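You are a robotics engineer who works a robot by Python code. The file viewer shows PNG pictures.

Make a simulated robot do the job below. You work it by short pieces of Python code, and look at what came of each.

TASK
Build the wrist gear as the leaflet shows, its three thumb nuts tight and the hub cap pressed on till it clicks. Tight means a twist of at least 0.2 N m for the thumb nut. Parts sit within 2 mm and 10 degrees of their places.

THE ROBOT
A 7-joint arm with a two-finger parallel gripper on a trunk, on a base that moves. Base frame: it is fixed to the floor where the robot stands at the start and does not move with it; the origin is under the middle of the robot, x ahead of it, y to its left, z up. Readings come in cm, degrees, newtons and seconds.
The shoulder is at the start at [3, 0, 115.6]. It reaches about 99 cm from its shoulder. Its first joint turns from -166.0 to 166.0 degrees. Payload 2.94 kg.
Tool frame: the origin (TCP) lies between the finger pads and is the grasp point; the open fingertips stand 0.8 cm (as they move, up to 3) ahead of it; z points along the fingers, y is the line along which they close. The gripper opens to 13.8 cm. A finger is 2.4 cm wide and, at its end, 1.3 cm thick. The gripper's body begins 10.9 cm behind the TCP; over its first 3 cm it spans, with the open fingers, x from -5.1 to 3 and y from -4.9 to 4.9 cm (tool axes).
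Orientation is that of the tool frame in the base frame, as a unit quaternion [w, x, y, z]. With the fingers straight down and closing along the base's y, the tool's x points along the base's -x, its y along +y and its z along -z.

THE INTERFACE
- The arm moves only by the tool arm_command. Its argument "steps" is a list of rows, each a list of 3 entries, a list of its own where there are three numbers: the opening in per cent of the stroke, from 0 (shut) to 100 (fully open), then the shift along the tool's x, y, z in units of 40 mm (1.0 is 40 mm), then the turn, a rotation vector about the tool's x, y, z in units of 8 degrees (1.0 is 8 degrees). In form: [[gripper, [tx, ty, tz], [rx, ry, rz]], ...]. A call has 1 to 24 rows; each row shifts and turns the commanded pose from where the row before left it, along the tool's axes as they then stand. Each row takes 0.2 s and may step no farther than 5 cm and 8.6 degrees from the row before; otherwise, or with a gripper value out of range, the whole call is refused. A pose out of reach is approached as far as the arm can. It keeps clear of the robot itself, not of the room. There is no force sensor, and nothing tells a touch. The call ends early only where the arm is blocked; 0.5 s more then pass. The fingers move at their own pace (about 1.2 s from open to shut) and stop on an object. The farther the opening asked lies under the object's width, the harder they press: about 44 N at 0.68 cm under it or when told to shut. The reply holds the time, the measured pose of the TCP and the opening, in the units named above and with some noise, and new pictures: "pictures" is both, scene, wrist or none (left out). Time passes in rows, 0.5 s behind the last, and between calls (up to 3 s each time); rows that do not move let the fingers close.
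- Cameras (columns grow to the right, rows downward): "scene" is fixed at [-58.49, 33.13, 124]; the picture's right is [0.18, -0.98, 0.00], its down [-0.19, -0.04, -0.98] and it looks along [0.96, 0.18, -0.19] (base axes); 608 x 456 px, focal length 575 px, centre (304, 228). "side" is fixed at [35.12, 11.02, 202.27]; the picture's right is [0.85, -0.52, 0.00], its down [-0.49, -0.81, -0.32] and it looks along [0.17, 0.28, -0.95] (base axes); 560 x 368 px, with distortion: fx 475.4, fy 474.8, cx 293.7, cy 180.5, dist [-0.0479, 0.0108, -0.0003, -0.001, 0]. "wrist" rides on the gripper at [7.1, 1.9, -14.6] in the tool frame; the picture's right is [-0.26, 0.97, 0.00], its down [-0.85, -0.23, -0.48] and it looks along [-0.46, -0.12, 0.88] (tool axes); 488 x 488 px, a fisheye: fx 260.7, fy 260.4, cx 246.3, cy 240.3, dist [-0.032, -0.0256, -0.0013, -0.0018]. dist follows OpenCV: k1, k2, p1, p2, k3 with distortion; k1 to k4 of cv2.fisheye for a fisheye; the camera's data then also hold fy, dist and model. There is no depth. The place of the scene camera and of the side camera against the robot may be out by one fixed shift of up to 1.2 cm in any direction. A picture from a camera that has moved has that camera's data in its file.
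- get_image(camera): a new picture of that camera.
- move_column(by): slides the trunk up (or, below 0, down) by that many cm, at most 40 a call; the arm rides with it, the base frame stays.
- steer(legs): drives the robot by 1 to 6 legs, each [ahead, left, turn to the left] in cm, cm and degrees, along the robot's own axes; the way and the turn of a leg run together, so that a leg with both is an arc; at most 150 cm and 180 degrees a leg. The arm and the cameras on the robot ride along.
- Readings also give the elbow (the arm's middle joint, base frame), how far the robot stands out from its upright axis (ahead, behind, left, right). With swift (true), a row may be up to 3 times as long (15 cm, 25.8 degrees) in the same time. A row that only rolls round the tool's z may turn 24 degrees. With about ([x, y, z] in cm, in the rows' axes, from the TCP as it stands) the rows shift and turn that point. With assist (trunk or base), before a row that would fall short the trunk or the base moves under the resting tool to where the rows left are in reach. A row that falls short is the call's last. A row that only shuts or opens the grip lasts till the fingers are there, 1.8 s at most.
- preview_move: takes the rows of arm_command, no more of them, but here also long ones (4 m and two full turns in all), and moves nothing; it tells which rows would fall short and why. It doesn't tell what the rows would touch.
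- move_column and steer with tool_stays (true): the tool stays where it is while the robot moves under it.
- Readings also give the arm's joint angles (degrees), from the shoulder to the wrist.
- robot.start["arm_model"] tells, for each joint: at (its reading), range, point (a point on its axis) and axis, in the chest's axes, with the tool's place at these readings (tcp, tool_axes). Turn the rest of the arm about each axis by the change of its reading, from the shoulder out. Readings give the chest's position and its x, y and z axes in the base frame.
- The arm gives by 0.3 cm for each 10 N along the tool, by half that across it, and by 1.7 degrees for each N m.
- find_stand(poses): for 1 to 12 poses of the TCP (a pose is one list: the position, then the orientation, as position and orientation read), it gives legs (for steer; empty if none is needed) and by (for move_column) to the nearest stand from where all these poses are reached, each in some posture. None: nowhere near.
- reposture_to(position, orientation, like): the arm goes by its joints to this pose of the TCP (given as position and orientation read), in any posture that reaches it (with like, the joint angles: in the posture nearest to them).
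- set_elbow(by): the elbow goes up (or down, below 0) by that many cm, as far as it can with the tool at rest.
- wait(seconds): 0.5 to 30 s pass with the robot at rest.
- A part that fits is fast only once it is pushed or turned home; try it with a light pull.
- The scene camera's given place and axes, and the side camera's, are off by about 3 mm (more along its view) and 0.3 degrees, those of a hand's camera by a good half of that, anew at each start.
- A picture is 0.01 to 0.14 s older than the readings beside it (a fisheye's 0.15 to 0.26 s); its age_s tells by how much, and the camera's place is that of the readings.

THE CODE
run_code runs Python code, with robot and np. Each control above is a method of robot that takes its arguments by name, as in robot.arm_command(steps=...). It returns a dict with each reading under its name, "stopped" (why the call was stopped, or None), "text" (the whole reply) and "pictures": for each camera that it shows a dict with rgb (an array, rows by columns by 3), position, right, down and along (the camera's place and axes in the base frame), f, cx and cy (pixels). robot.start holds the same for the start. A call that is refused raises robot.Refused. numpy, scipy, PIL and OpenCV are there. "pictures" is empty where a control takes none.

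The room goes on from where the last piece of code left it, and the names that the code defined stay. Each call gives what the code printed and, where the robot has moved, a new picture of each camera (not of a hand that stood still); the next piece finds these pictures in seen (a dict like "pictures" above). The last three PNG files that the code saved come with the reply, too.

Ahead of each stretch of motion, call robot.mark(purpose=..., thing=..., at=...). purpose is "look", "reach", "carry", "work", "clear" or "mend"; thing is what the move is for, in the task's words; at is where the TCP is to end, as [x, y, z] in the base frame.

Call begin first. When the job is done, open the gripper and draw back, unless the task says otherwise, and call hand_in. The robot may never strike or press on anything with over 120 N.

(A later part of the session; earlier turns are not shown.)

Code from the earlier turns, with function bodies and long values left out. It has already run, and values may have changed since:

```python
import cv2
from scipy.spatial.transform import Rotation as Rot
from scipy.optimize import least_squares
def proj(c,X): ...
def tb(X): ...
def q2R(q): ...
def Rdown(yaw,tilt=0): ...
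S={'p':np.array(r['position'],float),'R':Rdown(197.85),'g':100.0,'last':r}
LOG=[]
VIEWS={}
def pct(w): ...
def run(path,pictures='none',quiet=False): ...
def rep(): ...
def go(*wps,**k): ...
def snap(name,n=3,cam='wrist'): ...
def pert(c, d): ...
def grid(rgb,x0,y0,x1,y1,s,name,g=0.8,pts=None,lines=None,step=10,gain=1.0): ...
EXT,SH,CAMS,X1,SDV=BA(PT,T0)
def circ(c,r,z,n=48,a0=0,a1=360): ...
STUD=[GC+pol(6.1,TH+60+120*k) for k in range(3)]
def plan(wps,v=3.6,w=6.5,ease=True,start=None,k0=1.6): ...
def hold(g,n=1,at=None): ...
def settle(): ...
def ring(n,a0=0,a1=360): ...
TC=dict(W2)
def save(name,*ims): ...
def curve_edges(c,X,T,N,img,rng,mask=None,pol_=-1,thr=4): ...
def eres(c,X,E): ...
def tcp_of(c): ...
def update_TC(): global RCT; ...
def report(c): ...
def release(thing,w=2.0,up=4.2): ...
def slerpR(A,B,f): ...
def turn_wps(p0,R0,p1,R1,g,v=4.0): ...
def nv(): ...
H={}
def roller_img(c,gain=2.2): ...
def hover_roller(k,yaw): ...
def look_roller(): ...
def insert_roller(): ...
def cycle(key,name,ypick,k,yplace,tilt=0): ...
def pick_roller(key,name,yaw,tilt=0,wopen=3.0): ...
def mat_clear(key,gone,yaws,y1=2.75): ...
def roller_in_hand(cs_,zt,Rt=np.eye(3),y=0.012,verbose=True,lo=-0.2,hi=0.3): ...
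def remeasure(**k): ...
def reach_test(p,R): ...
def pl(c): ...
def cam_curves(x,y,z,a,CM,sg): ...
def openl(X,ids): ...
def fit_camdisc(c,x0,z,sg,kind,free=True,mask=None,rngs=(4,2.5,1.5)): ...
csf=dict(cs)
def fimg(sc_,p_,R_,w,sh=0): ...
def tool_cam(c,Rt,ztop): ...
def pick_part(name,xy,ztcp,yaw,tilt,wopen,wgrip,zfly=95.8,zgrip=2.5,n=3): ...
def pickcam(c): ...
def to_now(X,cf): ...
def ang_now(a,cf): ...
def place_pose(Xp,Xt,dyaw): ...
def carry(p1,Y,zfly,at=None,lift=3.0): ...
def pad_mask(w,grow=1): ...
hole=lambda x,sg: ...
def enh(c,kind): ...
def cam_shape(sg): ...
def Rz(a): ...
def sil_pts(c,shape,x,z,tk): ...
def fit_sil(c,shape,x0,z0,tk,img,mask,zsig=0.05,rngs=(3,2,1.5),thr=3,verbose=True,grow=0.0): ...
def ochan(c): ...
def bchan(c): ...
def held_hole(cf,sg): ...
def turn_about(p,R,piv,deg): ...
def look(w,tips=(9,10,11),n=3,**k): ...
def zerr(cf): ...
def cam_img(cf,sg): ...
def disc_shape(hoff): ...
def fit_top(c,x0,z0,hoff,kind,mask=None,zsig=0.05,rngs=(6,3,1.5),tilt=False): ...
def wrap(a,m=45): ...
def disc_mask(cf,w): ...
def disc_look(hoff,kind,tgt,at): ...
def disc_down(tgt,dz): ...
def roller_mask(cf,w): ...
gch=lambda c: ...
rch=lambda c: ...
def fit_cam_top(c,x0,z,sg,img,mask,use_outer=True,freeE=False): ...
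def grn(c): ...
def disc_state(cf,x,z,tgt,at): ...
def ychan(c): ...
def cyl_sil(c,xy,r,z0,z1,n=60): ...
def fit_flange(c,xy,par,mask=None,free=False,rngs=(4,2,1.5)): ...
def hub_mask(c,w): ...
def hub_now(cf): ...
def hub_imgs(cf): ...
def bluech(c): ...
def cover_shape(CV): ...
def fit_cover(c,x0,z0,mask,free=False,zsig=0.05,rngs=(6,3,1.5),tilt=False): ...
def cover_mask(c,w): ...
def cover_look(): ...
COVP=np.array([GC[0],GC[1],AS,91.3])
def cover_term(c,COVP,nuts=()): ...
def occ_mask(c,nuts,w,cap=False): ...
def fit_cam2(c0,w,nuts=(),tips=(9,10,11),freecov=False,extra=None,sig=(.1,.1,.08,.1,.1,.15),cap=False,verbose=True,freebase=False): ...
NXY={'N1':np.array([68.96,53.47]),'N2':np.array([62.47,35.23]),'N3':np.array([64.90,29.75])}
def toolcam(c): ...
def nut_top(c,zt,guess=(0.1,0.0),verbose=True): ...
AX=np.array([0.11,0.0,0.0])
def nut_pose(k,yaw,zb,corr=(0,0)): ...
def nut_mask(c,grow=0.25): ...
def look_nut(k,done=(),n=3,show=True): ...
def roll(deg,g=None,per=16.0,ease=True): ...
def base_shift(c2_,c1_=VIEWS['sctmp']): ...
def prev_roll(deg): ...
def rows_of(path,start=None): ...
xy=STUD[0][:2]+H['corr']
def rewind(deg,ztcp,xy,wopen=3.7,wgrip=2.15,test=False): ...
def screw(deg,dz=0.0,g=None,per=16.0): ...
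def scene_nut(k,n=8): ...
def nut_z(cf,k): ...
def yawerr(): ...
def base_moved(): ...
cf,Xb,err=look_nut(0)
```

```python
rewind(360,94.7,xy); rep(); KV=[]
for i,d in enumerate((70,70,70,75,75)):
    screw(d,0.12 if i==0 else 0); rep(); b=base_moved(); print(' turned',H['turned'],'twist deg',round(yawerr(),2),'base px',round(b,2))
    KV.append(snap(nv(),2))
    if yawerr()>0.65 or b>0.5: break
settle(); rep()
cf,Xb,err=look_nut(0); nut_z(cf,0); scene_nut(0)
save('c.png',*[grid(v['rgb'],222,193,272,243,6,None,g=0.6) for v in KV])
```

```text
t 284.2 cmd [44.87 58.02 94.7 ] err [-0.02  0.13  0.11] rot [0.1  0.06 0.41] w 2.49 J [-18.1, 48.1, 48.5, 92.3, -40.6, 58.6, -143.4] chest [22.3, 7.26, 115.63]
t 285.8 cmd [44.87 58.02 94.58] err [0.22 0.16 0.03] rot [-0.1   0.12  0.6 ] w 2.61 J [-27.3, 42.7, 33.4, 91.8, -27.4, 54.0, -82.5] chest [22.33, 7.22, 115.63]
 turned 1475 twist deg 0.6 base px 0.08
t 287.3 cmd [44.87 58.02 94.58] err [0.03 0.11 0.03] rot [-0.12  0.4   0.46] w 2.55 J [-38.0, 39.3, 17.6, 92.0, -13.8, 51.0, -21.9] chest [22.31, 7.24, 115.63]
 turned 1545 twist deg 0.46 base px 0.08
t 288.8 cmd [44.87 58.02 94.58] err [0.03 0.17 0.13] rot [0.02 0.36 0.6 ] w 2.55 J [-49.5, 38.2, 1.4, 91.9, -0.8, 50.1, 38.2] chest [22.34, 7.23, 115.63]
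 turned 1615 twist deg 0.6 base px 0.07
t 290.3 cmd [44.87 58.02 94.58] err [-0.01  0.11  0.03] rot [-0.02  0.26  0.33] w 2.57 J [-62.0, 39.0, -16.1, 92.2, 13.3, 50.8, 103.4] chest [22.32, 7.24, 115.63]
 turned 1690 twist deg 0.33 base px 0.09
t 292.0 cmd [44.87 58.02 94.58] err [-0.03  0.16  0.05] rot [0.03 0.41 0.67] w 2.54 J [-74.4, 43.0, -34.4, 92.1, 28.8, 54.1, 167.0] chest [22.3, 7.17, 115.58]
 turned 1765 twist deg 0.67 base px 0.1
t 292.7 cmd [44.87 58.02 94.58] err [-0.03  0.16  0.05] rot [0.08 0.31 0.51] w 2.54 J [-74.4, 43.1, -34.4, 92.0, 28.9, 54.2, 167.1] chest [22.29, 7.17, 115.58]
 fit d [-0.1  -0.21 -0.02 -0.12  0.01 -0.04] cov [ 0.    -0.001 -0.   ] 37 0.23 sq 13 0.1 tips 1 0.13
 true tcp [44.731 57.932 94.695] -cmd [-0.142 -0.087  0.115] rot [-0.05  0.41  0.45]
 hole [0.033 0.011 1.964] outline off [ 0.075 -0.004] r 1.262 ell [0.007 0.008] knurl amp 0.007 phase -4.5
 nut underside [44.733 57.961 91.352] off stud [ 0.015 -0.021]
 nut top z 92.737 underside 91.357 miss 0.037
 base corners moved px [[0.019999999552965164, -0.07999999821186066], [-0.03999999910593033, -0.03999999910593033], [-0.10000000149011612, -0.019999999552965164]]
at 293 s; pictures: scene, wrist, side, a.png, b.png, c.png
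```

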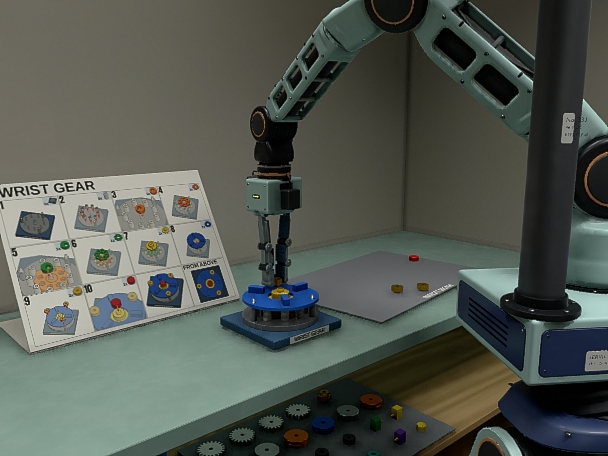

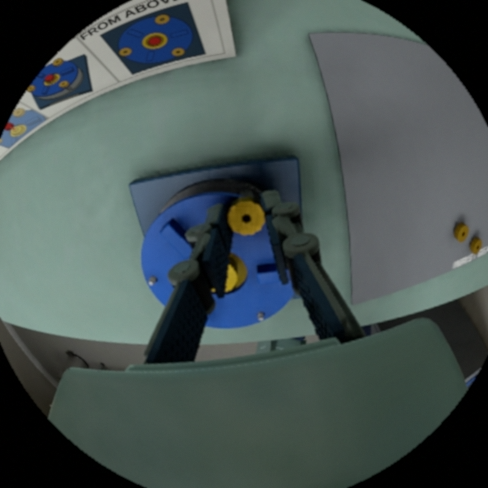

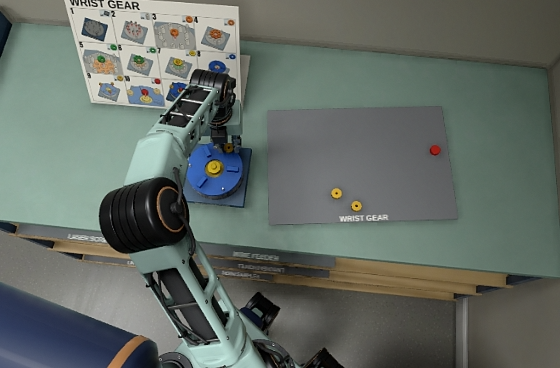

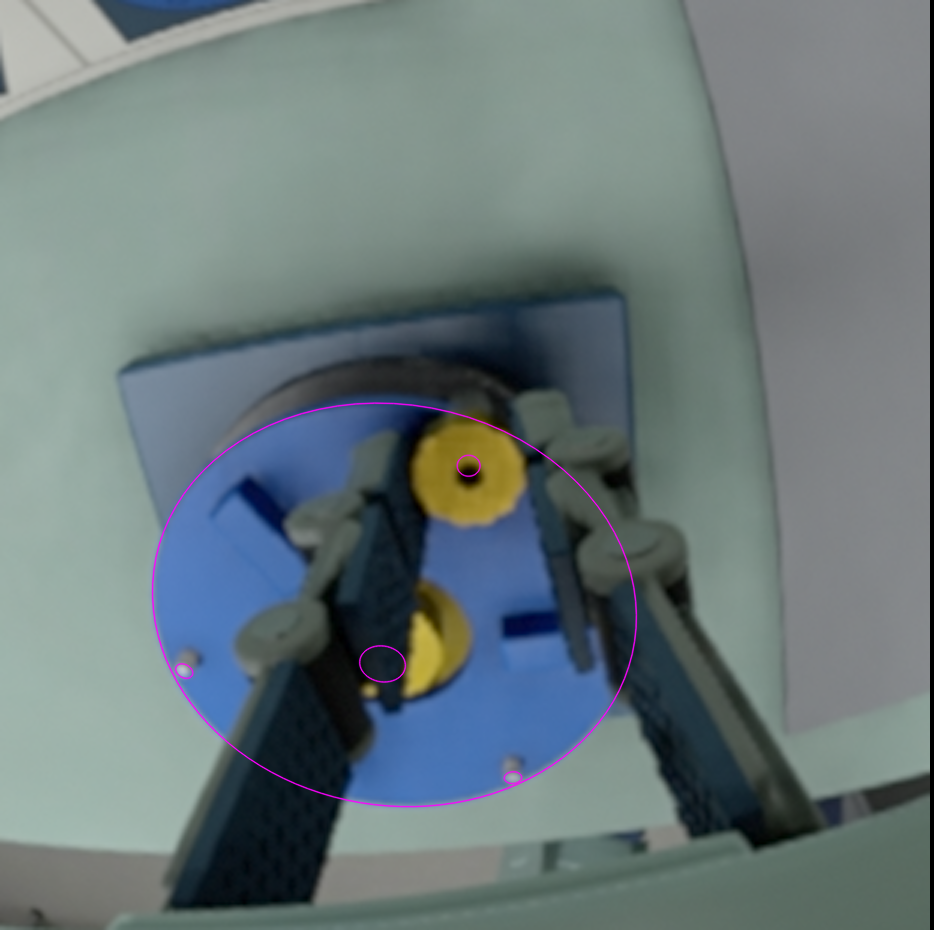

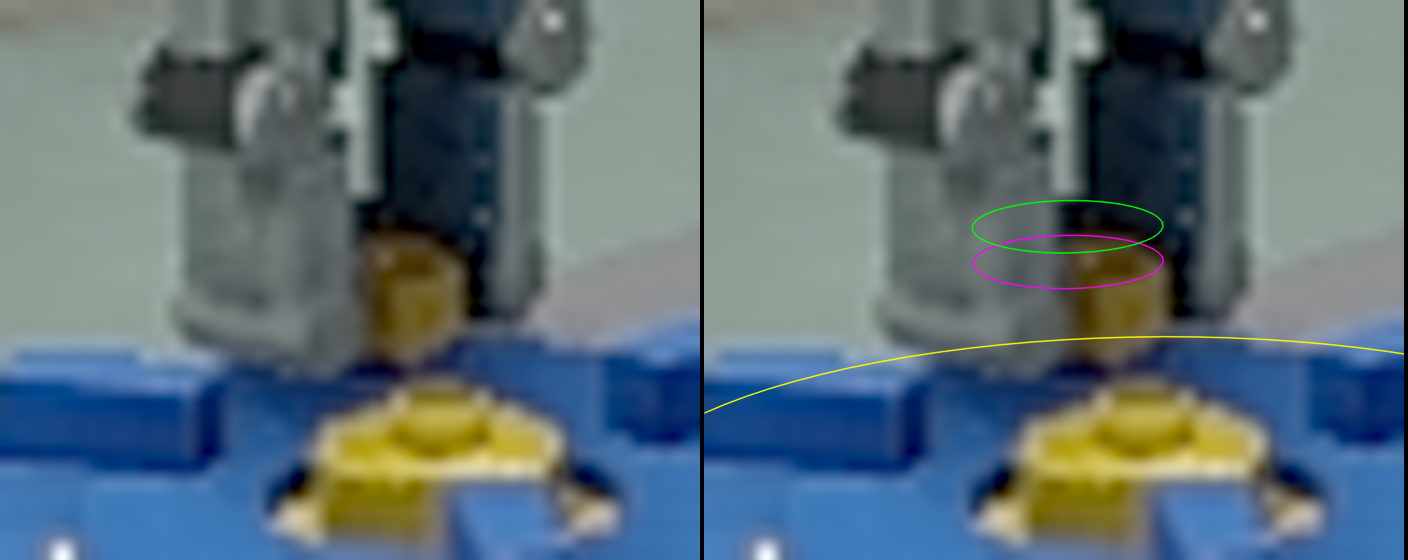

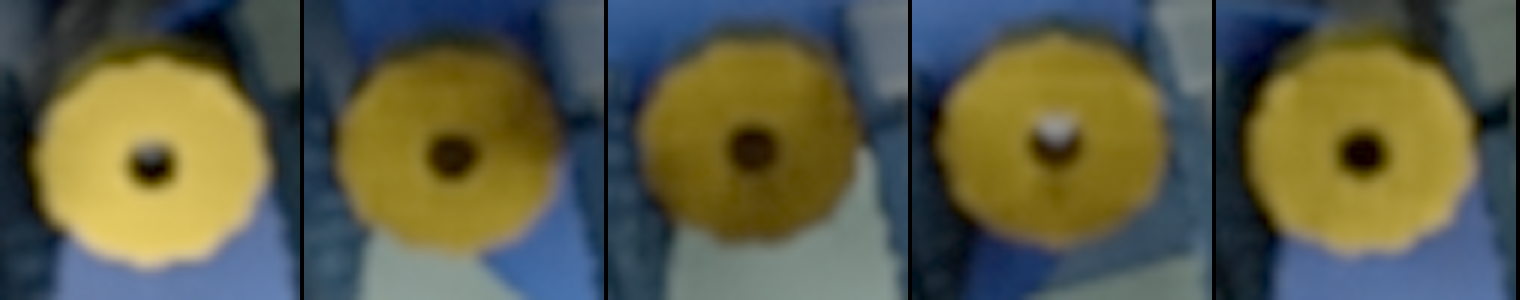

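```python
rewind(60,94.62,xy,wgrip=1.6); rep(); y0=yawerr()
screw(36,0.0,per=10); rep(); print('twist',round(y0,2),'->',round(yawerr(),2),'base px',round(base_moved(),2))
```

```text
t 295.2 cmd [44.87 58.02 94.62] err [-0.06  0.26 -0.02] rot [0.11 0.2  0.51] w 2.54 J [-65.2, 39.8, -20.6, 92.2, 17.1, 51.1, 115.5] chest [22.3, 7.17, 115.57]
t 296.6 cmd [44.87 58.02 94.62] err [-0.05  0.23 -0.03] rot [0.02 0.32 1.06] w 2.49 J [-70.6, 41.5, -28.6, 92.1, 23.7, 52.7, 146.3] chest [22.31, 7.18, 115.58]
twist 0.51 -> 1.06 base px 0.09
at 297 s; pictures: scene, wrist, side
```

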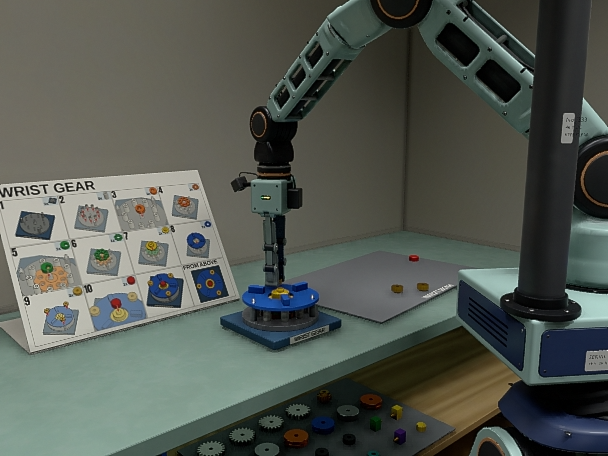

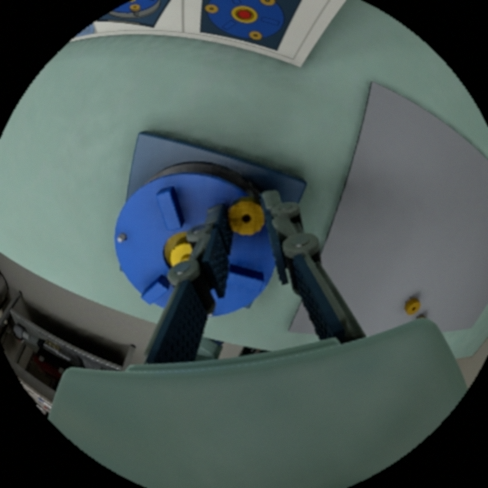

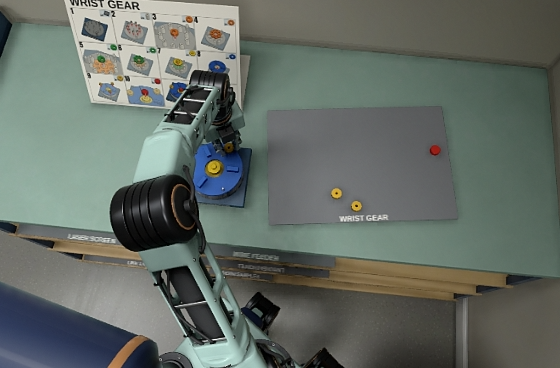

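```python
def runs(path):
    for i in range(0,len(path),24):
        ch=path[i:i+24]; r=robot.arm_command(steps=rows_of(ch),pictures='none',swift=True)
        S['p'],S['R'],S['g']=ch[-1]; S['last']=r; LOG.append((S['p'].copy(),S['R'].copy(),r))
        if r['stopped']: print('STOPPED',r['text']); raise RuntimeError('stopped')
def let_go(thing,yaw0,dy=30,w=3.8,up=2.8):
    p=S['p']+[0,0,up]; robot.mark(purpose='clear',thing=thing,at=[float(v) for v in p]); g=pct(w)
    runs(hold(g)+plan([(p,Rdown(yaw0+dy,0),g,1.4)],w=13,start={'p':S['p'],'R':S['R'],'g':g})); return yaw0+dy
def fetch_nut(xy,yaw0,yaw,wopen=3.8,wgrip=2.15,z=89.2):
    tcp=np.r_[xy,z]; robot.mark(purpose='reach',thing='thumb nut',at=[float(v) for v in tcp]); g=pct(wopen); Y=Rdown(yaw,0)
    path=plan([(np.r_[S['p'][:2]*0.3+xy*0.7,S['p'][2]],Rdown(yaw0+0.7*(yaw-yaw0),0),g,4.2),(np.r_[xy,z+4.5],Y,g,3.5),(tcp+[0,0,1.5],Y,g,1.6),(tcp,Y,g,0.8)],w=13)
    runs(path+hold(g,1,path[-1])+hold(pct(wgrip),2,path[-1])); rep()
    c=snap(nv(),3); p_,R_=tcp_of(pert(c,EXT)); zz=(p_[2]+S['p'][2]+S['last']['position'][2])/3
    H.clear(); H.update(name='thumb nut',yawp=yaw,pick=c,zt=zz-87.3,dzb=zz-85.92,turned=0)
    h,_,_=nut_top(c,H['zt']); H['h']=h+[0.008,-0.004,0]; return c
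print(H['yawp'])
yw=let_go('thumb nut',H['yawp']); rep()
c=fetch_nut(NXY['N2']+[0.06,0.05],yw,245)
save('a.png',grid(c['rgb'],197,168,297,268,6,None,g=0.6))
scene_nut(0)
```

```text
84.0
t 298.5 cmd [44.87 58.02 97.42] err [0.06 0.09 0.12] rot [-0.06 -0.1   0.34] w 3.84 J [-66.7, 37.7, -22.9, 90.9, 16.8, 55.0, 121.8] chest [22.31, 7.17, 115.58]
t 302.6 cmd [62.53 35.28 89.2 ] err [ 0.18  0.23 -0.03] rot [0.1  0.06 0.5 ] w 2.52 J [-16.6, 35.2, 2.2, 109.5, -2.3, 35.3, -27.4] chest [22.29, 7.09, 115.5]
 hole [-0.08  -0.153  1.898] outline off [0.161 0.052] r 1.115 ell [-0.069 -0.079] knurl amp 0.066 phase -15.8
 base corners moved px [[0.019999999552965164, -0.03999999910593033], [-0.07999999821186066, -0.03999999910593033], [-0.05000000074505806, 0.05999999865889549]]
at 303 s; pictures: scene, wrist, side, a.png, b.png
```

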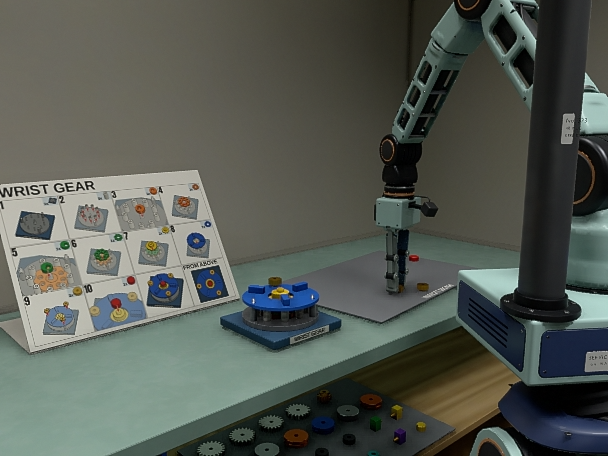

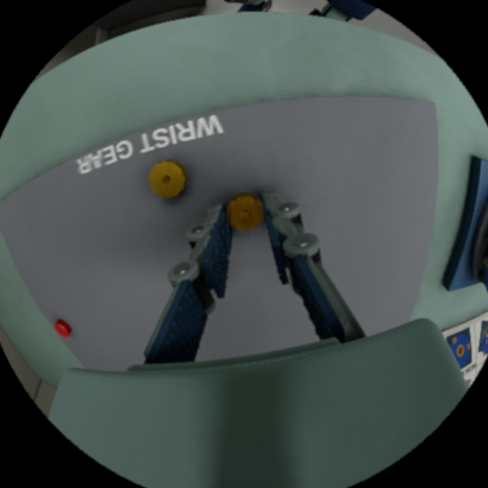

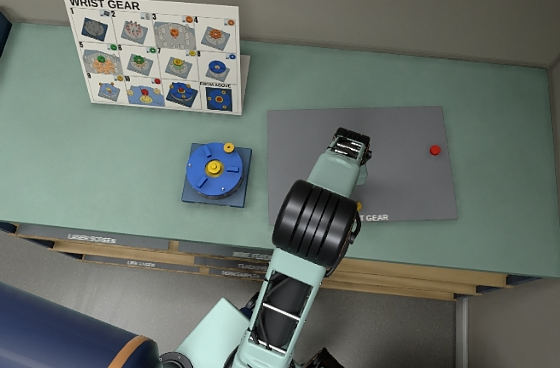

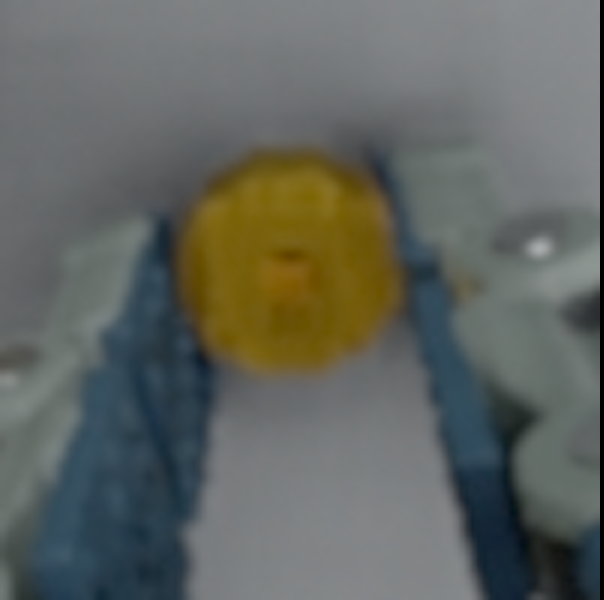

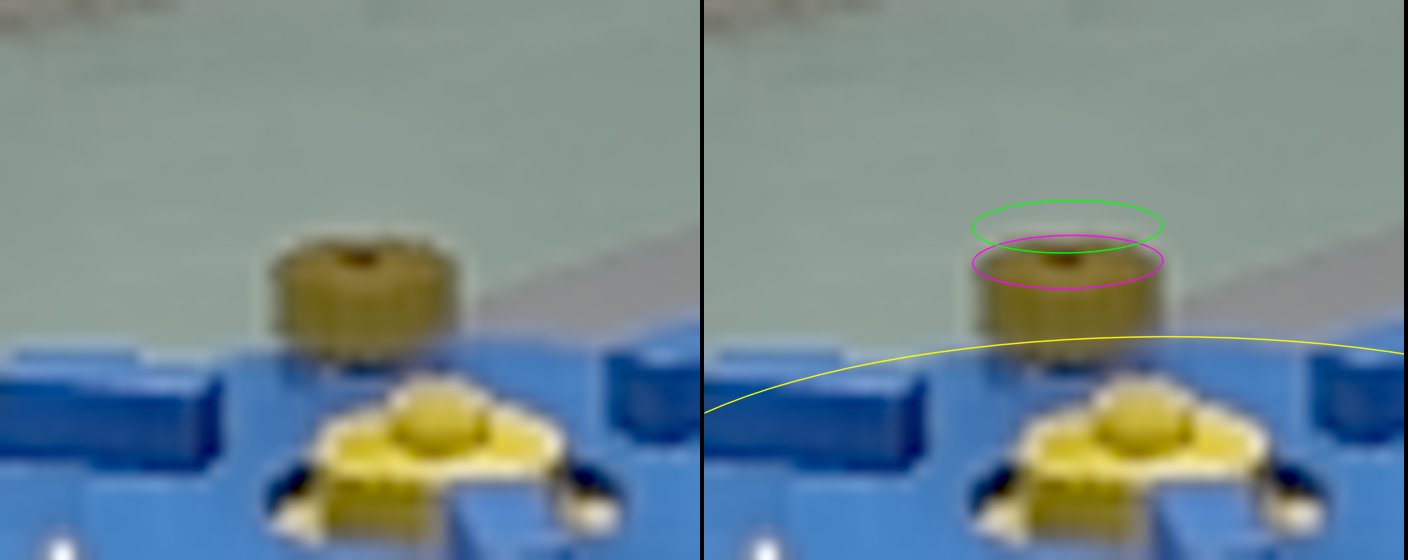

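```python
def nut_outline(c,zt,guess,show=None):
    t=toolcam(c); r_,g_,b_=[c['rgb'][...,i].astype(np.float32) for i in range(3)]
    img=100*((r_+g_)/2-b_)/((r_+g_+b_)/3+10); v=np.r_[guess,1.29]
    o,tg=ring(72); d=TC['position'][:2]/np.linalg.norm(TC['position'][:2]); cs=o[:,:2]@d
    keep=(cs<-0.45)|(cs>0.7); o,tg,cs=o[keep],tg[keep],cs[keep]
    cur=lambda v:np.c_[v[:2]+v[2]*o[:,:2],np.where(cs>0,zt+1.08,zt)]
    for rng in (5,3,2):
        E_=curve_edges(t,cur(v),tg,o,img,rng,None,thr=5)
        s=least_squares(lambda v:np.r_[eres(t,cur(v),E_)/0.3,(v[2]-1.29)/0.05],v,loss='soft_l1'); v=s.x
    print(' outline',v.round(3),len(E_[0]),eres(t,cur(v),E_).std().round(2))
    return v,E_,proj(t,cur(v))
for k in (73,74,76,77,79,80):
    nut_top(VIEWS['w%d'%k],1.964,(0,0)); nut_outline(VIEWS['w%d'%k],1.964,(0,0))
v,E_,uv=nut_outline(c,H['zt'],(0.3,0))
save('a.png',grid(c['rgb'],217,185,277,245,12,None,g=0.6,pts=E_[1],lines=[proj(toolcam(c),circ(v,0.27,H['zt'])),proj(toolcam(c),circ(v,1.29,H['zt']))]))
```

```text
hole [-0.062  0.012  1.964] outline off [0.068 0.006] r 1.259 ell [-0.008  0.008] knurl amp 0.008 phase 1.8
 outline [-0.052 -0.006  1.316] 44 0.94
 hole [-0.053  0.021  1.964] outline off [ 0.06  -0.007] r 1.262 ell [-0.006 -0.   ] knurl amp 0.009 phase 1.5
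 outline [-0.09  -0.109  1.286] 44 0.81
 hole [-0.097  0.013  1.964] outline off [ 0.059 -0.003] r 1.216 ell [0.02  0.022] knurl amp 0.004 phase 1.7
 outline [-0.056  0.059  1.211] 41 0.72
 hole [-0.093  0.025  1.964] outline off [ 0.058 -0.008] r 1.233 ell [0.026 0.013] knurl amp 0.005 phase -3.2
 outline [-0.193 -0.001  1.239] 44 0.57
 hole [ 0.075 -0.004  1.964] outline off [0.002 0.008] r 1.212 ell [0.018 0.007] knurl amp 0.004 phase 2.3
 outline [-0.016  0.007  1.11 ] 38 0.53
 hole [0.018 0.005 1.964] outline off [0.07  0.001] r 1.263 ell [0.006 0.011] knurl amp 0.008 phase -2.5
 outline [-0.005 -0.116  1.291] 44 0.82
 outline [ 0.382 -0.016  1.186] 42 0.45
at 303 s; pictures: a.png
```

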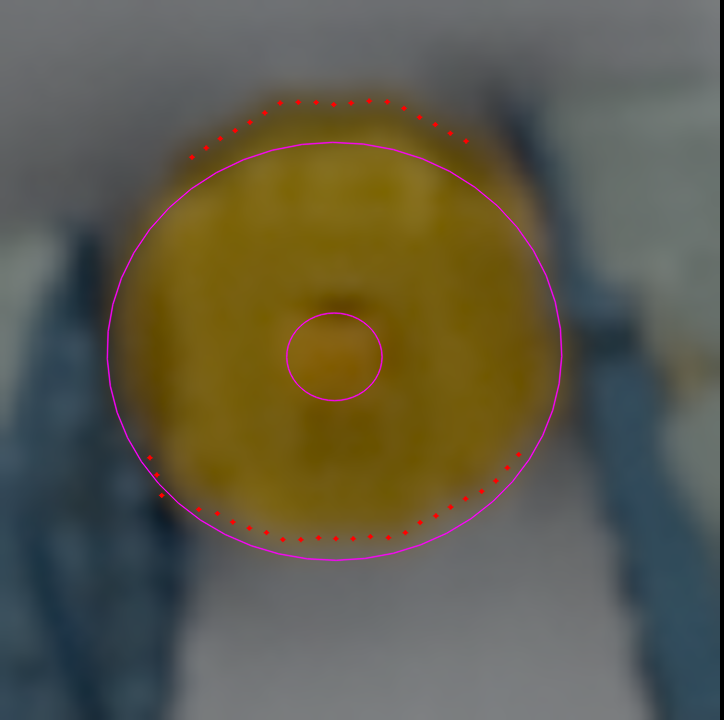

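```python
H['h']=np.array([0.40,0.0,H['zt']]); H['k']=1; H['corr']=np.array([0.12,0.03])
def carry_path(k,yaw,zb=92.55,zfly=97.2):
    p1,Y=nut_pose(k,yaw,zb,H['corr']); g=S['g']; p=S['p']; y0=H['yawp']; f=lambda t:Rdown(y0+t*(yaw-y0),0)
    return plan([(p+[0,0,3.0],f(0.04),g,2.2),(np.r_[p[:2]*0.8+p1[:2]*0.2,zfly],f(0.25),g,4.0),(np.r_[p[:2]*0.4+p1[:2]*0.6,zfly],f(0.62),g,4.0),(np.r_[p1[:2],zfly],Y,g,3.8),(p1,Y,g,1.0)],w=15)
for yw in (445,455,460,465,470,475):
    P=carry_path(1,yw); print(yw,len(P),robot.preview_move(steps=rows_of(P))['text'])
```

```text
445 18 every row is in reach
455 18 every row is in reach
460 19 every row is in reach
465 19 every row is in reach
470 19 every row is in reach
475 20 every row is in reach
at 303 s; pictures: scene, wrist, side
```

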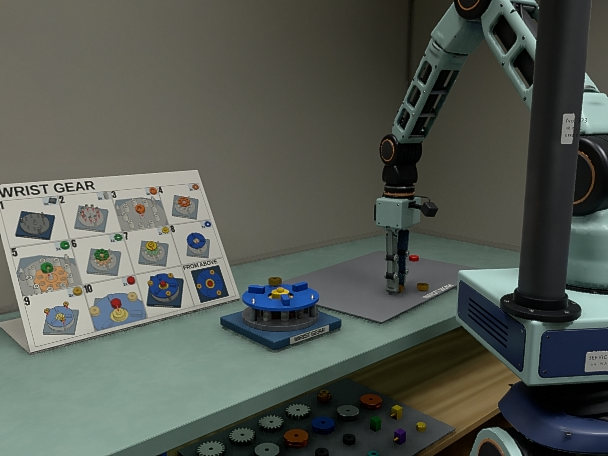

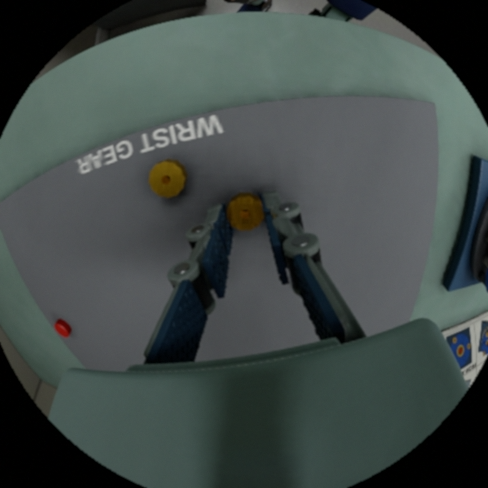

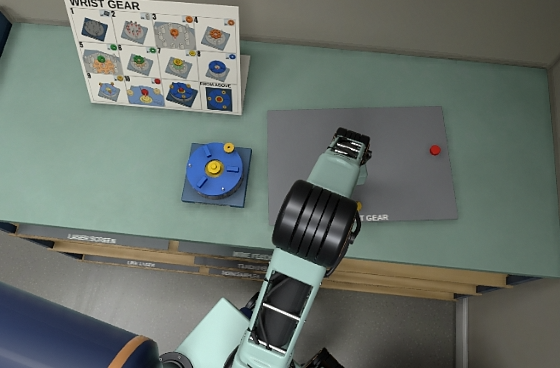

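```python
def carry_nut(k,yaw):
    P=carry_path(k,yaw); robot.mark(purpose='carry',thing='thumb nut',at=[float(v) for v in np.r_[P[-1][0][:2],91.8+H['dzb']]])
    runs(P); H['yawp']=yaw; settle(); rep()
carry_nut(1,452)
cf,Xb,err=look_nut(1,done=(0,))
```

```text
t 307.1 cmd [34.42 59.06 95.83] err [ 0.11 -0.01  0.09] rot [0.16 0.   0.27] w 2.52 J [-26.3, 45.4, 50.8, 96.7, -40.5, 57.9, -163.0] chest [22.34, 7.15, 115.72]
 fit d [-0.07 -0.14  0.03 -0.08  0.03 -0.04] cov [-0.  0. -0.] 36 0.13 sq 26 0.11 tips 0 
 true tcp [34.488 58.824 95.914] -cmd [ 0.065 -0.241  0.086] rot [0.14 0.19 0.25]
 hole [0.395 0.045 1.898] outline off [0.072 0.006] r 1.23 ell [ 0.048 -0.01 ] knurl amp 0.012 phase -4.1
 nut underside [34.502 59.237 92.637] off stud [ 0.208 -0.087]
at 307 s; pictures: scene, wrist, side, a.png
```

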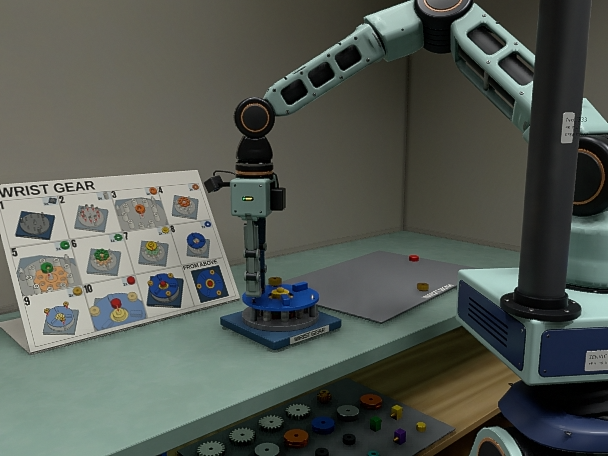

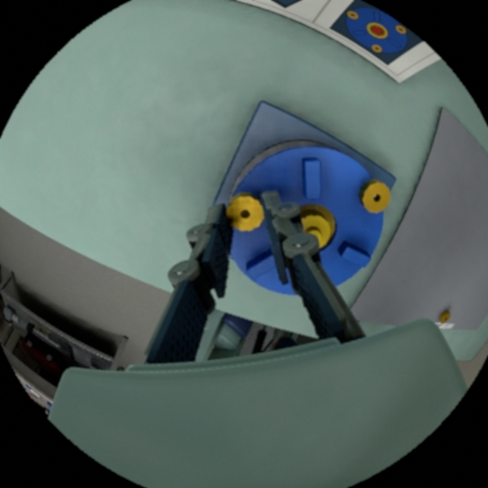

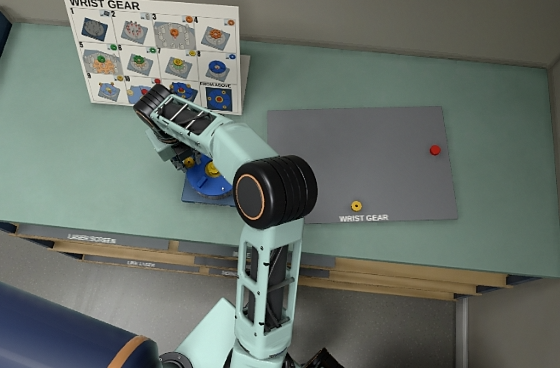

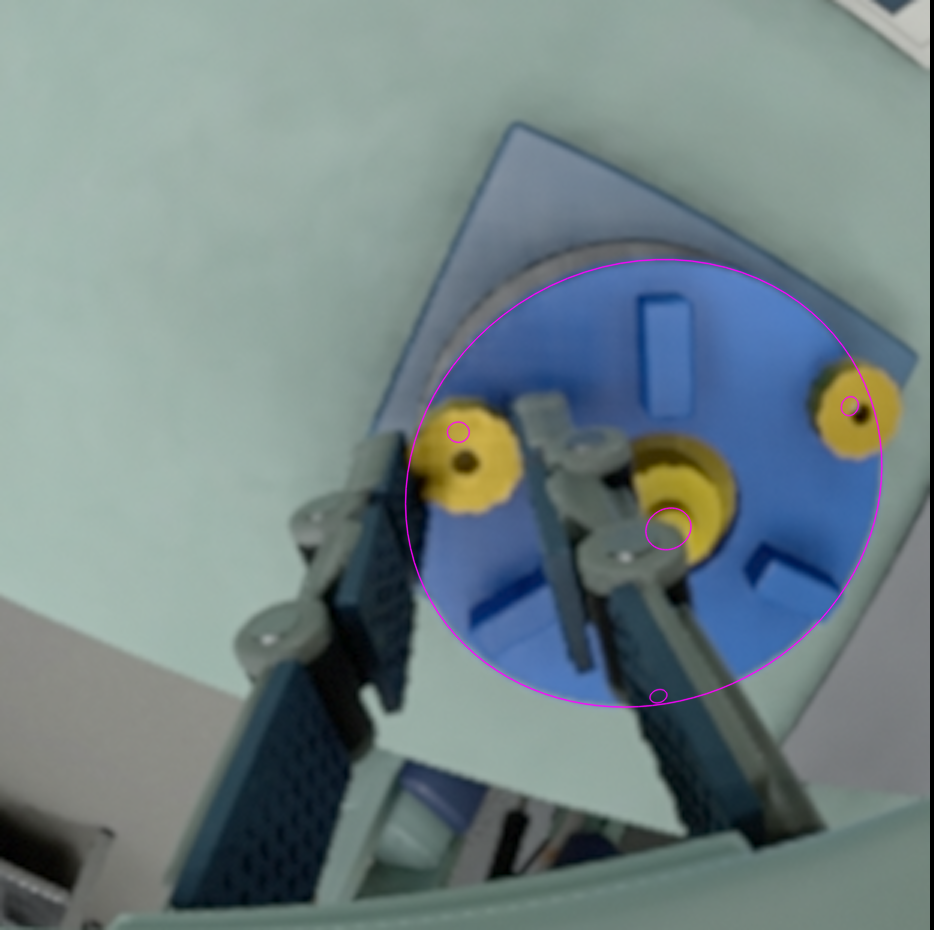

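```python
H['corr']=H['corr']-0.85*err
p1,Y=nut_pose(1,452,91.65,H['corr'])
go((np.r_[p1[:2],S['p'][2]-0.15],Y,S['g'],0.3),(p1,Y,S['g'],0.3),quiet=True); settle(); rep()
cf,Xb,err=look_nut(1,done=(0,)); nut_z(cf,1)
```

```text
t 308.9 cmd [34.25 59.14 94.93] err [ 0.19 -0.03  0.07] rot [0.24 0.09 0.19] w 2.52 J [-27.1, 46.1, 50.2, 96.8, -41.2, 57.2, -162.1] chest [22.37, 7.15, 115.72]
 fit d [-0.05 -0.25 -0.13 -0.03  0.02 -0.04] cov [-0.  0.  0.] 37 0.11 sq 26 0.09 tips 0 
 true tcp [34.276 58.947 95.197] -cmd [ 0.029 -0.191  0.269] rot [0.2  0.12 0.21]
 hole [0.41  0.048 1.898] outline off [ 0.061 -0.007] r 1.243 ell [ 0.038 -0.004] knurl amp 0.006 phase 1.6
 nut underside [34.297 59.378 91.92 ] off stud [0.004 0.053]
 nut top z 93.198 underside 91.818 miss 0.001
at 309 s; pictures: scene, wrist, side, a.png
```

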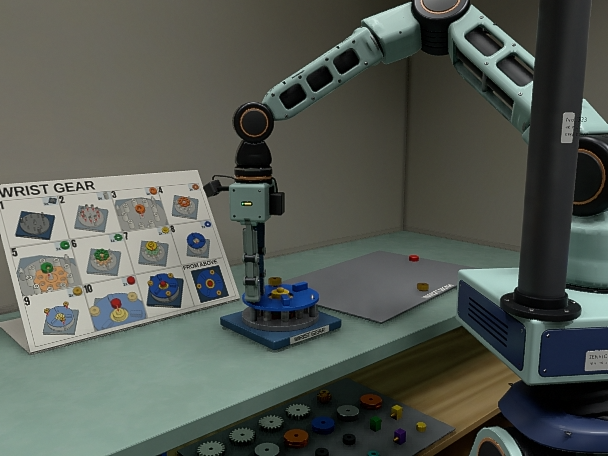

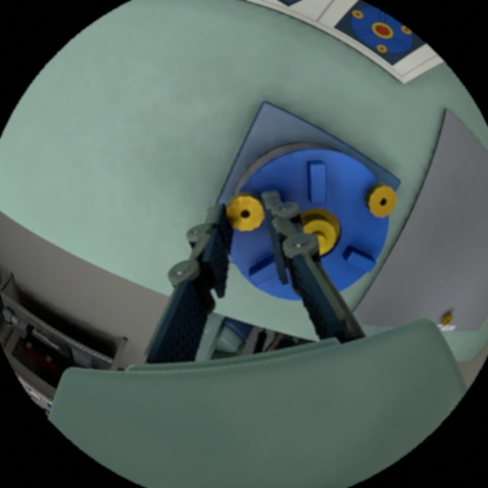

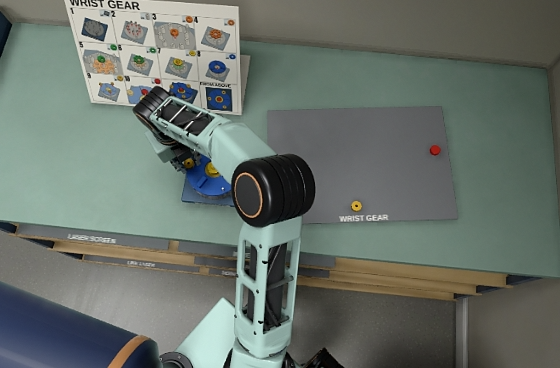

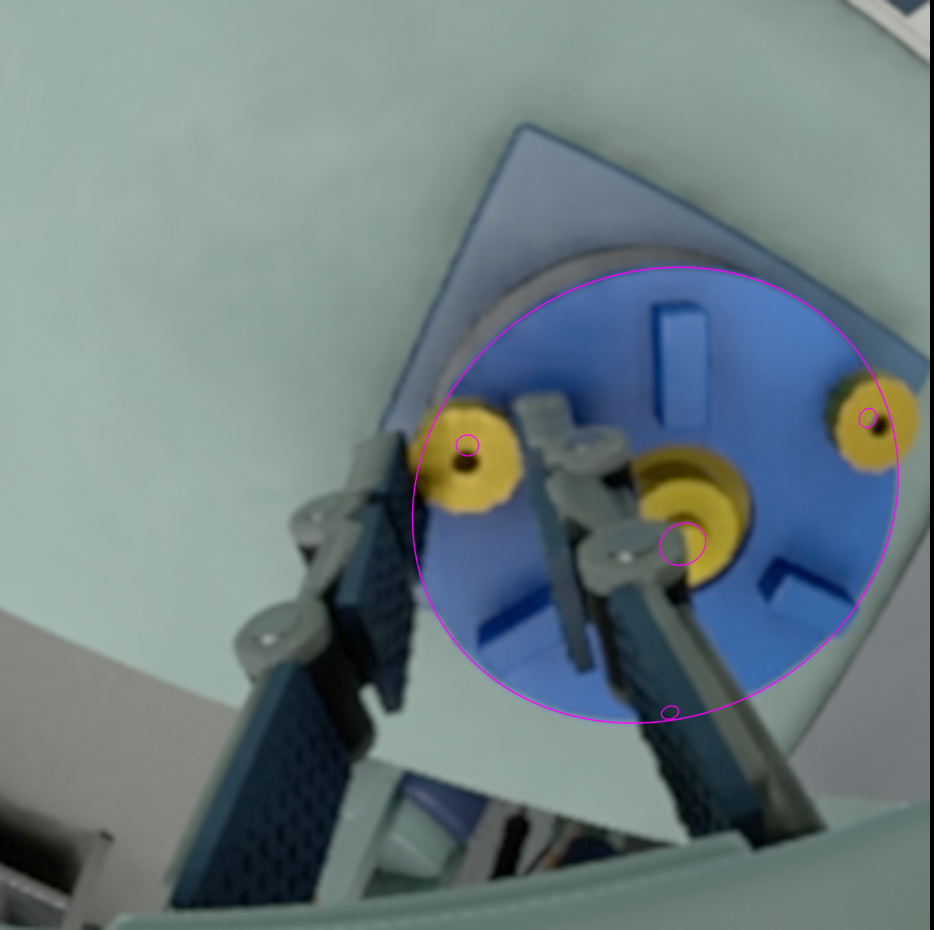

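```python
def roll(deg,dz=0.0,per=18.0):
    g=S['g']; o=(H['h']-AX)*[1,1,0]; n=int(np.ceil((deg-8)/per+0.5)); w=np.r_[np.ones(n-1),0.5]; d=np.r_[8.0,(deg-8)*w/w.sum()]
    assert len(d)<=24
    r=robot.arm_command(steps=[[float(g),[0.0,0.0,dz/4 if i==0 else 0.0],[0.0,0.0,float(a/8)]] for i,a in enumerate(d)],about=[float(v) for v in o],pictures='none')
    R1=S['R']@Rot.from_euler('z',deg,degrees=True).as_matrix()
    S['p']=S['p']+S['R']@o-R1@o-[0,0,dz]; S['R']=R1; S['last']=r; LOG.append((S['p'].copy(),R1.copy(),r)); H['yawp']-=deg; H['turned']+=deg
    if r['stopped']: print('STOPPED',r['text']); raise RuntimeError('stopped')
H['h']=np.array([0.41,0.03,H['zt']])
print(prev_roll(380))
robot.mark(purpose='work',thing='thumb nut',at=[float(v) for v in np.r_[STUD[1][:2],94.65]])
roll(380,0.1); rep(); settle()
cf,Xb,err=look_nut(1,done=(0,)); nut_z(cf,1); print(base_moved())
```

```text
every row is in reach
t 314.0 cmd [34.14 59.16 94.83] err [0.14 0.07 0.06] rot [0.19 0.13 0.02] w 2.52 J [-88.5, 40.6, -36.7, 96.7, 29.4, 52.5, 165.9] chest [22.31, 7.07, 115.48]
 fit d [-0.14 -0.15 -0.12 -0.01  0.02 -0.05] cov [ 0.     0.001 -0.   ] 53 0.13 sq 44 0.15 tips 0 
 true tcp [34.149 58.973 95.04 ] -cmd [ 0.004 -0.19   0.212] rot [ 0.15  0.06 -0.01]
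 hole [0.412 0.023 1.898] outline off [0.049 0.012] r 1.228 ell [0.029 0.01 ] knurl amp 0.007 phase -4.5
 nut underside [34.293 59.375 91.763] off stud [0.    0.051]
 nut top z 93.063 underside 91.683 miss 0.019
0.12767257
at 315 s; pictures: scene, wrist, side, a.png
```

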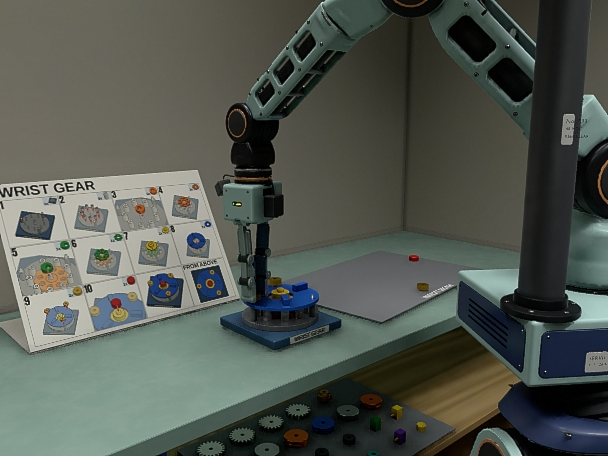

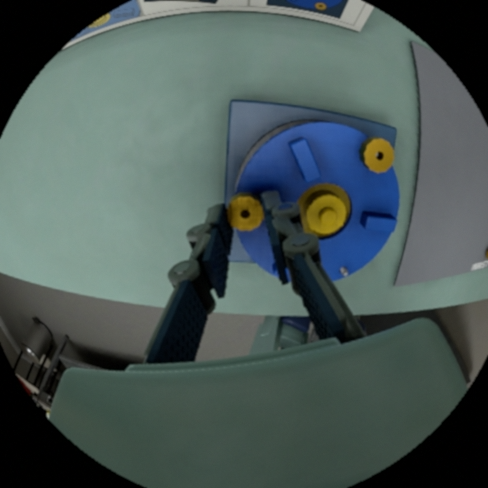

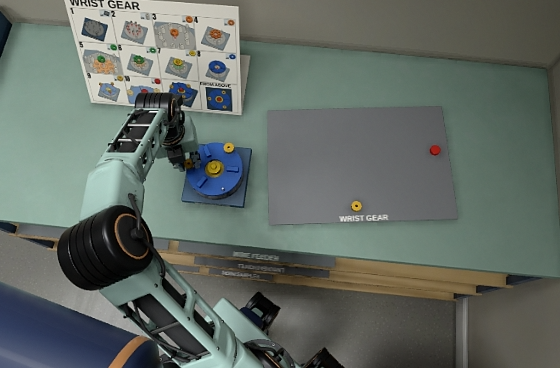

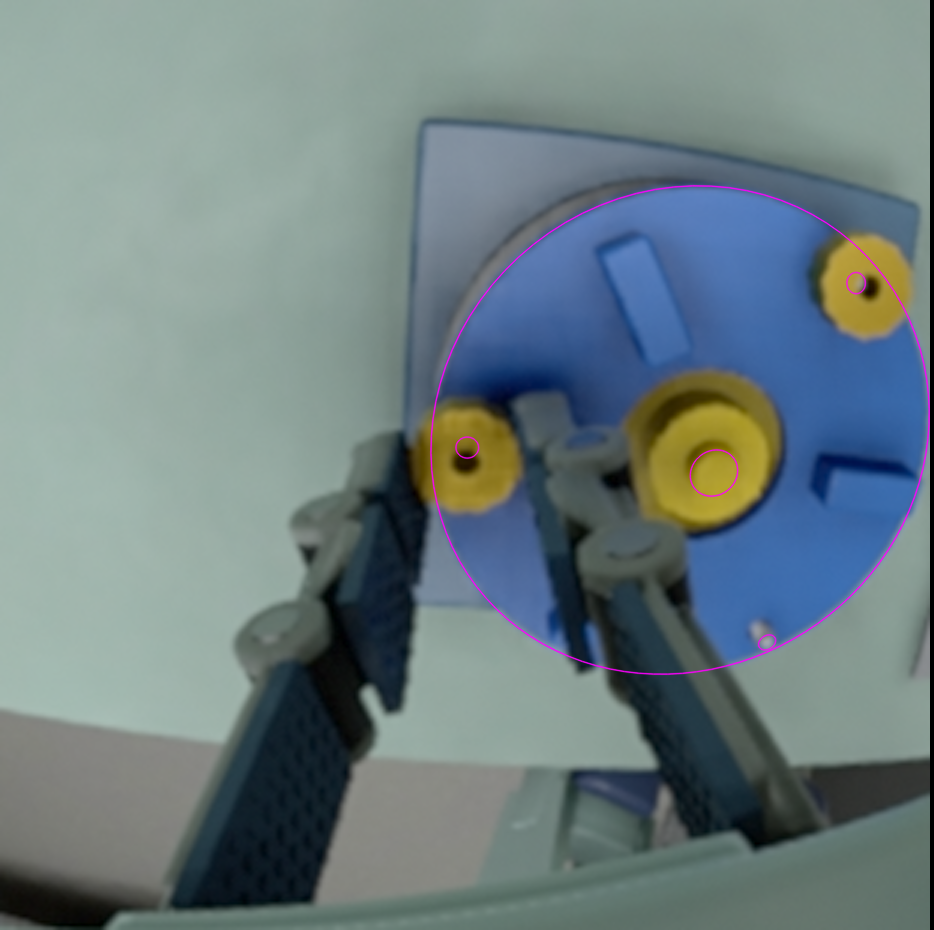

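```python
xy=STUD[1][:2]+[0.0,0.11]
print(rewind(380,94.85,xy,test=True))
for z in (94.85,94.76):
    rewind(380,z,xy); rep(); screw(380,0.12,per=18); rep()
settle()
cf,Xb,err=look_nut(1,done=(0,)); nut_z(cf,1); print(base_moved(),H['turned'])
```

```text
every row is in reach
t 320.2 cmd [34.29 59.43 94.85] err [ 0.15  0.13 -0.02] rot [0.   0.   0.59] w 2.58 J [-27.3, 46.9, 50.4, 95.9, -41.7, 57.8, -162.5] chest [22.29, 7.08, 115.53]
t 325.3 cmd [34.29 59.43 94.73] err [0.08 0.18 0.1 ] rot [-0.13  0.19  0.59] w 2.58 J [-88.4, 41.7, -37.1, 95.7, 30.2, 53.2, 164.9] chest [22.3, 7.1, 115.64]
t 330.9 cmd [34.29 59.43 94.76] err [ 0.09 -0.   -0.14] rot [-0.16 -0.    0.27] w 2.58 J [-27.6, 47.0, 50.2, 95.7, -41.6, 57.9, -162.2] chest [22.35, 7.06, 115.48]
t 335.9 cmd [34.29 59.43 94.64] err [ 0.03  0.03 -0.09] rot [-0.02  0.41  0.27] w 2.54 J [-88.2, 41.7, -37.0, 95.9, 30.6, 52.9, 164.8] chest [22.38, 7.07, 115.62]
 fit d [-0.18 -0.14 -0.03 -0.04  0.05 -0.05] cov [-0.  0. -0.] 51 0.1 sq 43 0.15 tips 0 
 true tcp [34.261 59.273 94.674] -cmd [-0.033 -0.161  0.034] rot [0.03 0.36 0.23]
 hole [ 0.015 -0.008  1.898] outline off [0.046 0.013] r 1.256 ell [0.009 0.008] knurl amp 0.004 phase 4.1
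 nut underside [34.235 59.301 91.396] off stud [-0.058 -0.023]
 nut top z 92.897 underside 91.517 miss 0.022
0.15108694 1140
at 336 s; pictures: scene, wrist, side, a.png
```

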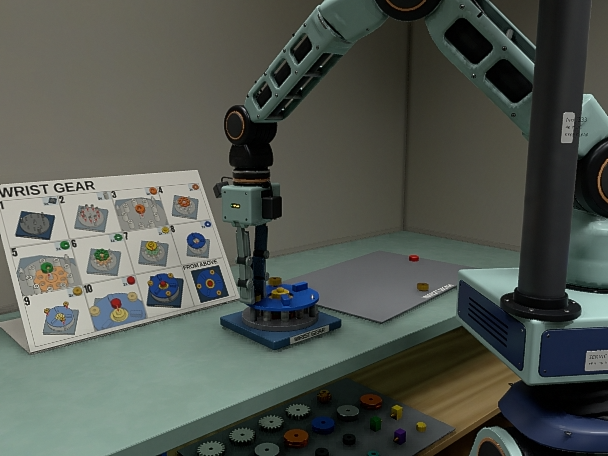

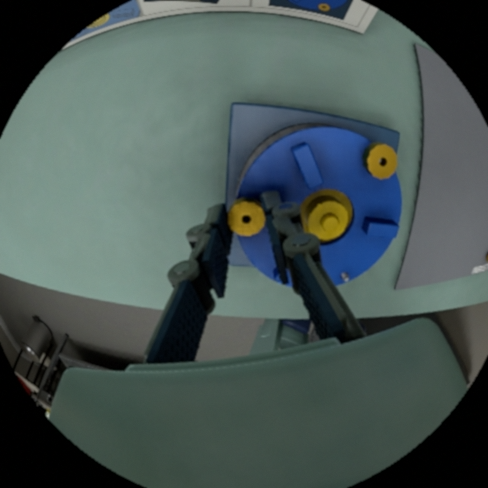

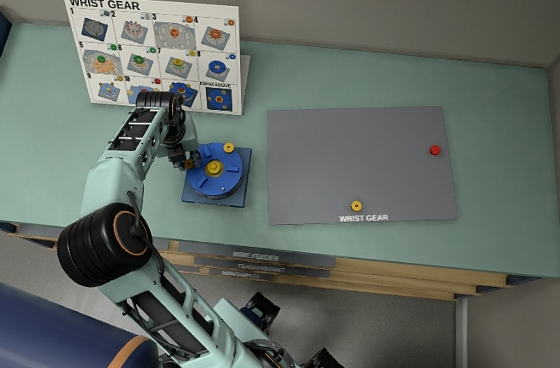

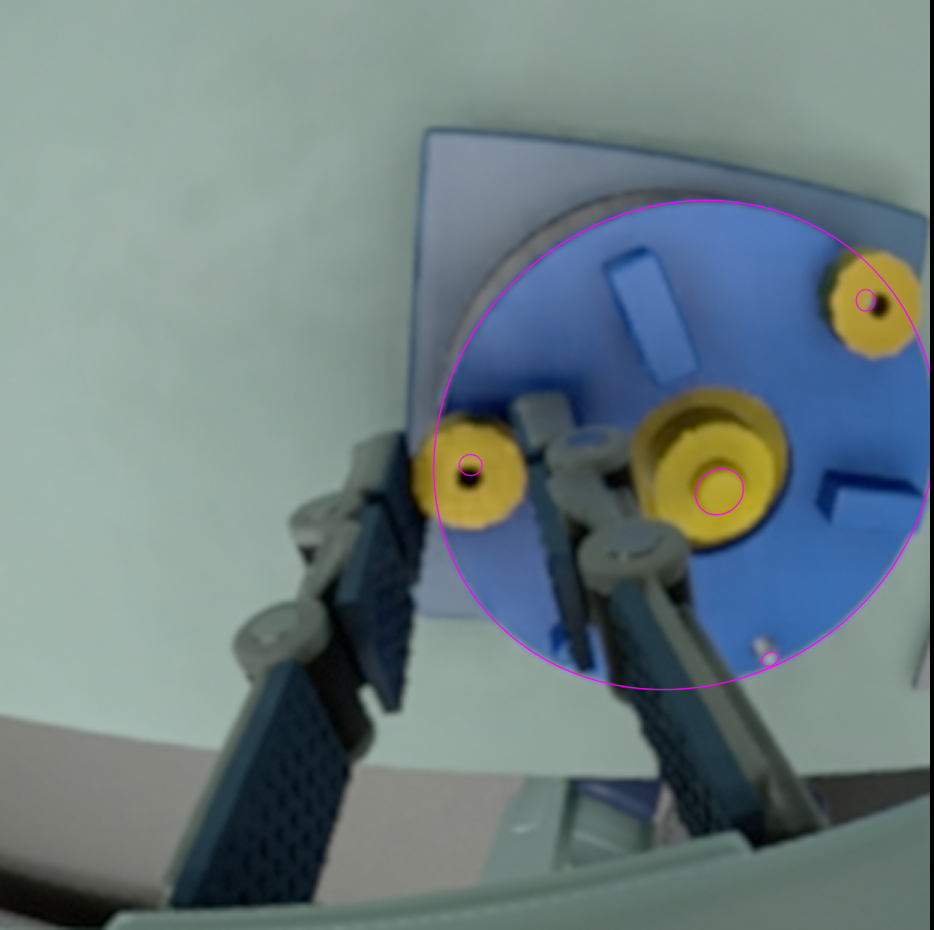

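```python
rewind(380,94.7,xy,wgrip=1.6); rep(); y0=yawerr()
screw(380,0.08,per=18); rep(); settle(); rep(); print('twist',round(y0,2),'->',round(yawerr(),2),'base px',round(base_moved(),2))
cf,Xb,err=look_nut(1,done=(0,)); nut_z(cf,1); scene_nut(1)
```

```text
t 341.5 cmd [34.29 59.43 94.7 ] err [ 0.11 -0.03 -0.09] rot [ 0.   -0.16  0.51] w 2.5 J [-27.6, 46.9, 50.1, 96.2, -41.9, 57.4, -162.1] chest [22.41, 7.07, 115.57]
t 346.6 cmd [34.29 59.43 94.62] err [0.03 0.16 0.  ] rot [-0.45  0.24  0.75] w 2.61 J [-88.0, 41.9, -36.7, 95.4, 30.0, 53.4, 164.9] chest [22.29, 7.16, 115.44]
t 347.1 cmd [34.29 59.43 94.62] err [0.03 0.15 0.  ] rot [-0.2   0.28  0.59] w 2.61 J [-88.1, 41.8, -36.8, 95.5, 30.1, 53.2, 165.0] chest [22.29, 7.15, 115.44]
twist 0.51 -> 0.59 base px 0.12
 fit d [-0.25 -0.26 -0.   -0.06  0.04 -0.07] cov [-0.  0. -0.] 48 0.13 sq 43 0.14 tips 0 
 true tcp [34.269 59.347 94.694] -cmd [-0.025 -0.087  0.074] rot [-0.27  0.25  0.55]
 hole [0.004 0.017 1.898] outline off [ 0.043 -0.007] r 1.245 ell [0.004 0.012] knurl amp 0.004 phase 5.6
 nut underside [34.271 59.339 91.416] off stud [-0.022  0.015]
 nut top z 92.791 underside 91.411 miss 0.019
 base corners moved px [[-0.029999999329447746, 0.10999999940395355], [-0.009999999776482582, -0.10000000149011612], [-0.11999999731779099, 0.019999999552965164]]
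at 347 s; pictures: scene, wrist, side, a.png, b.png
```

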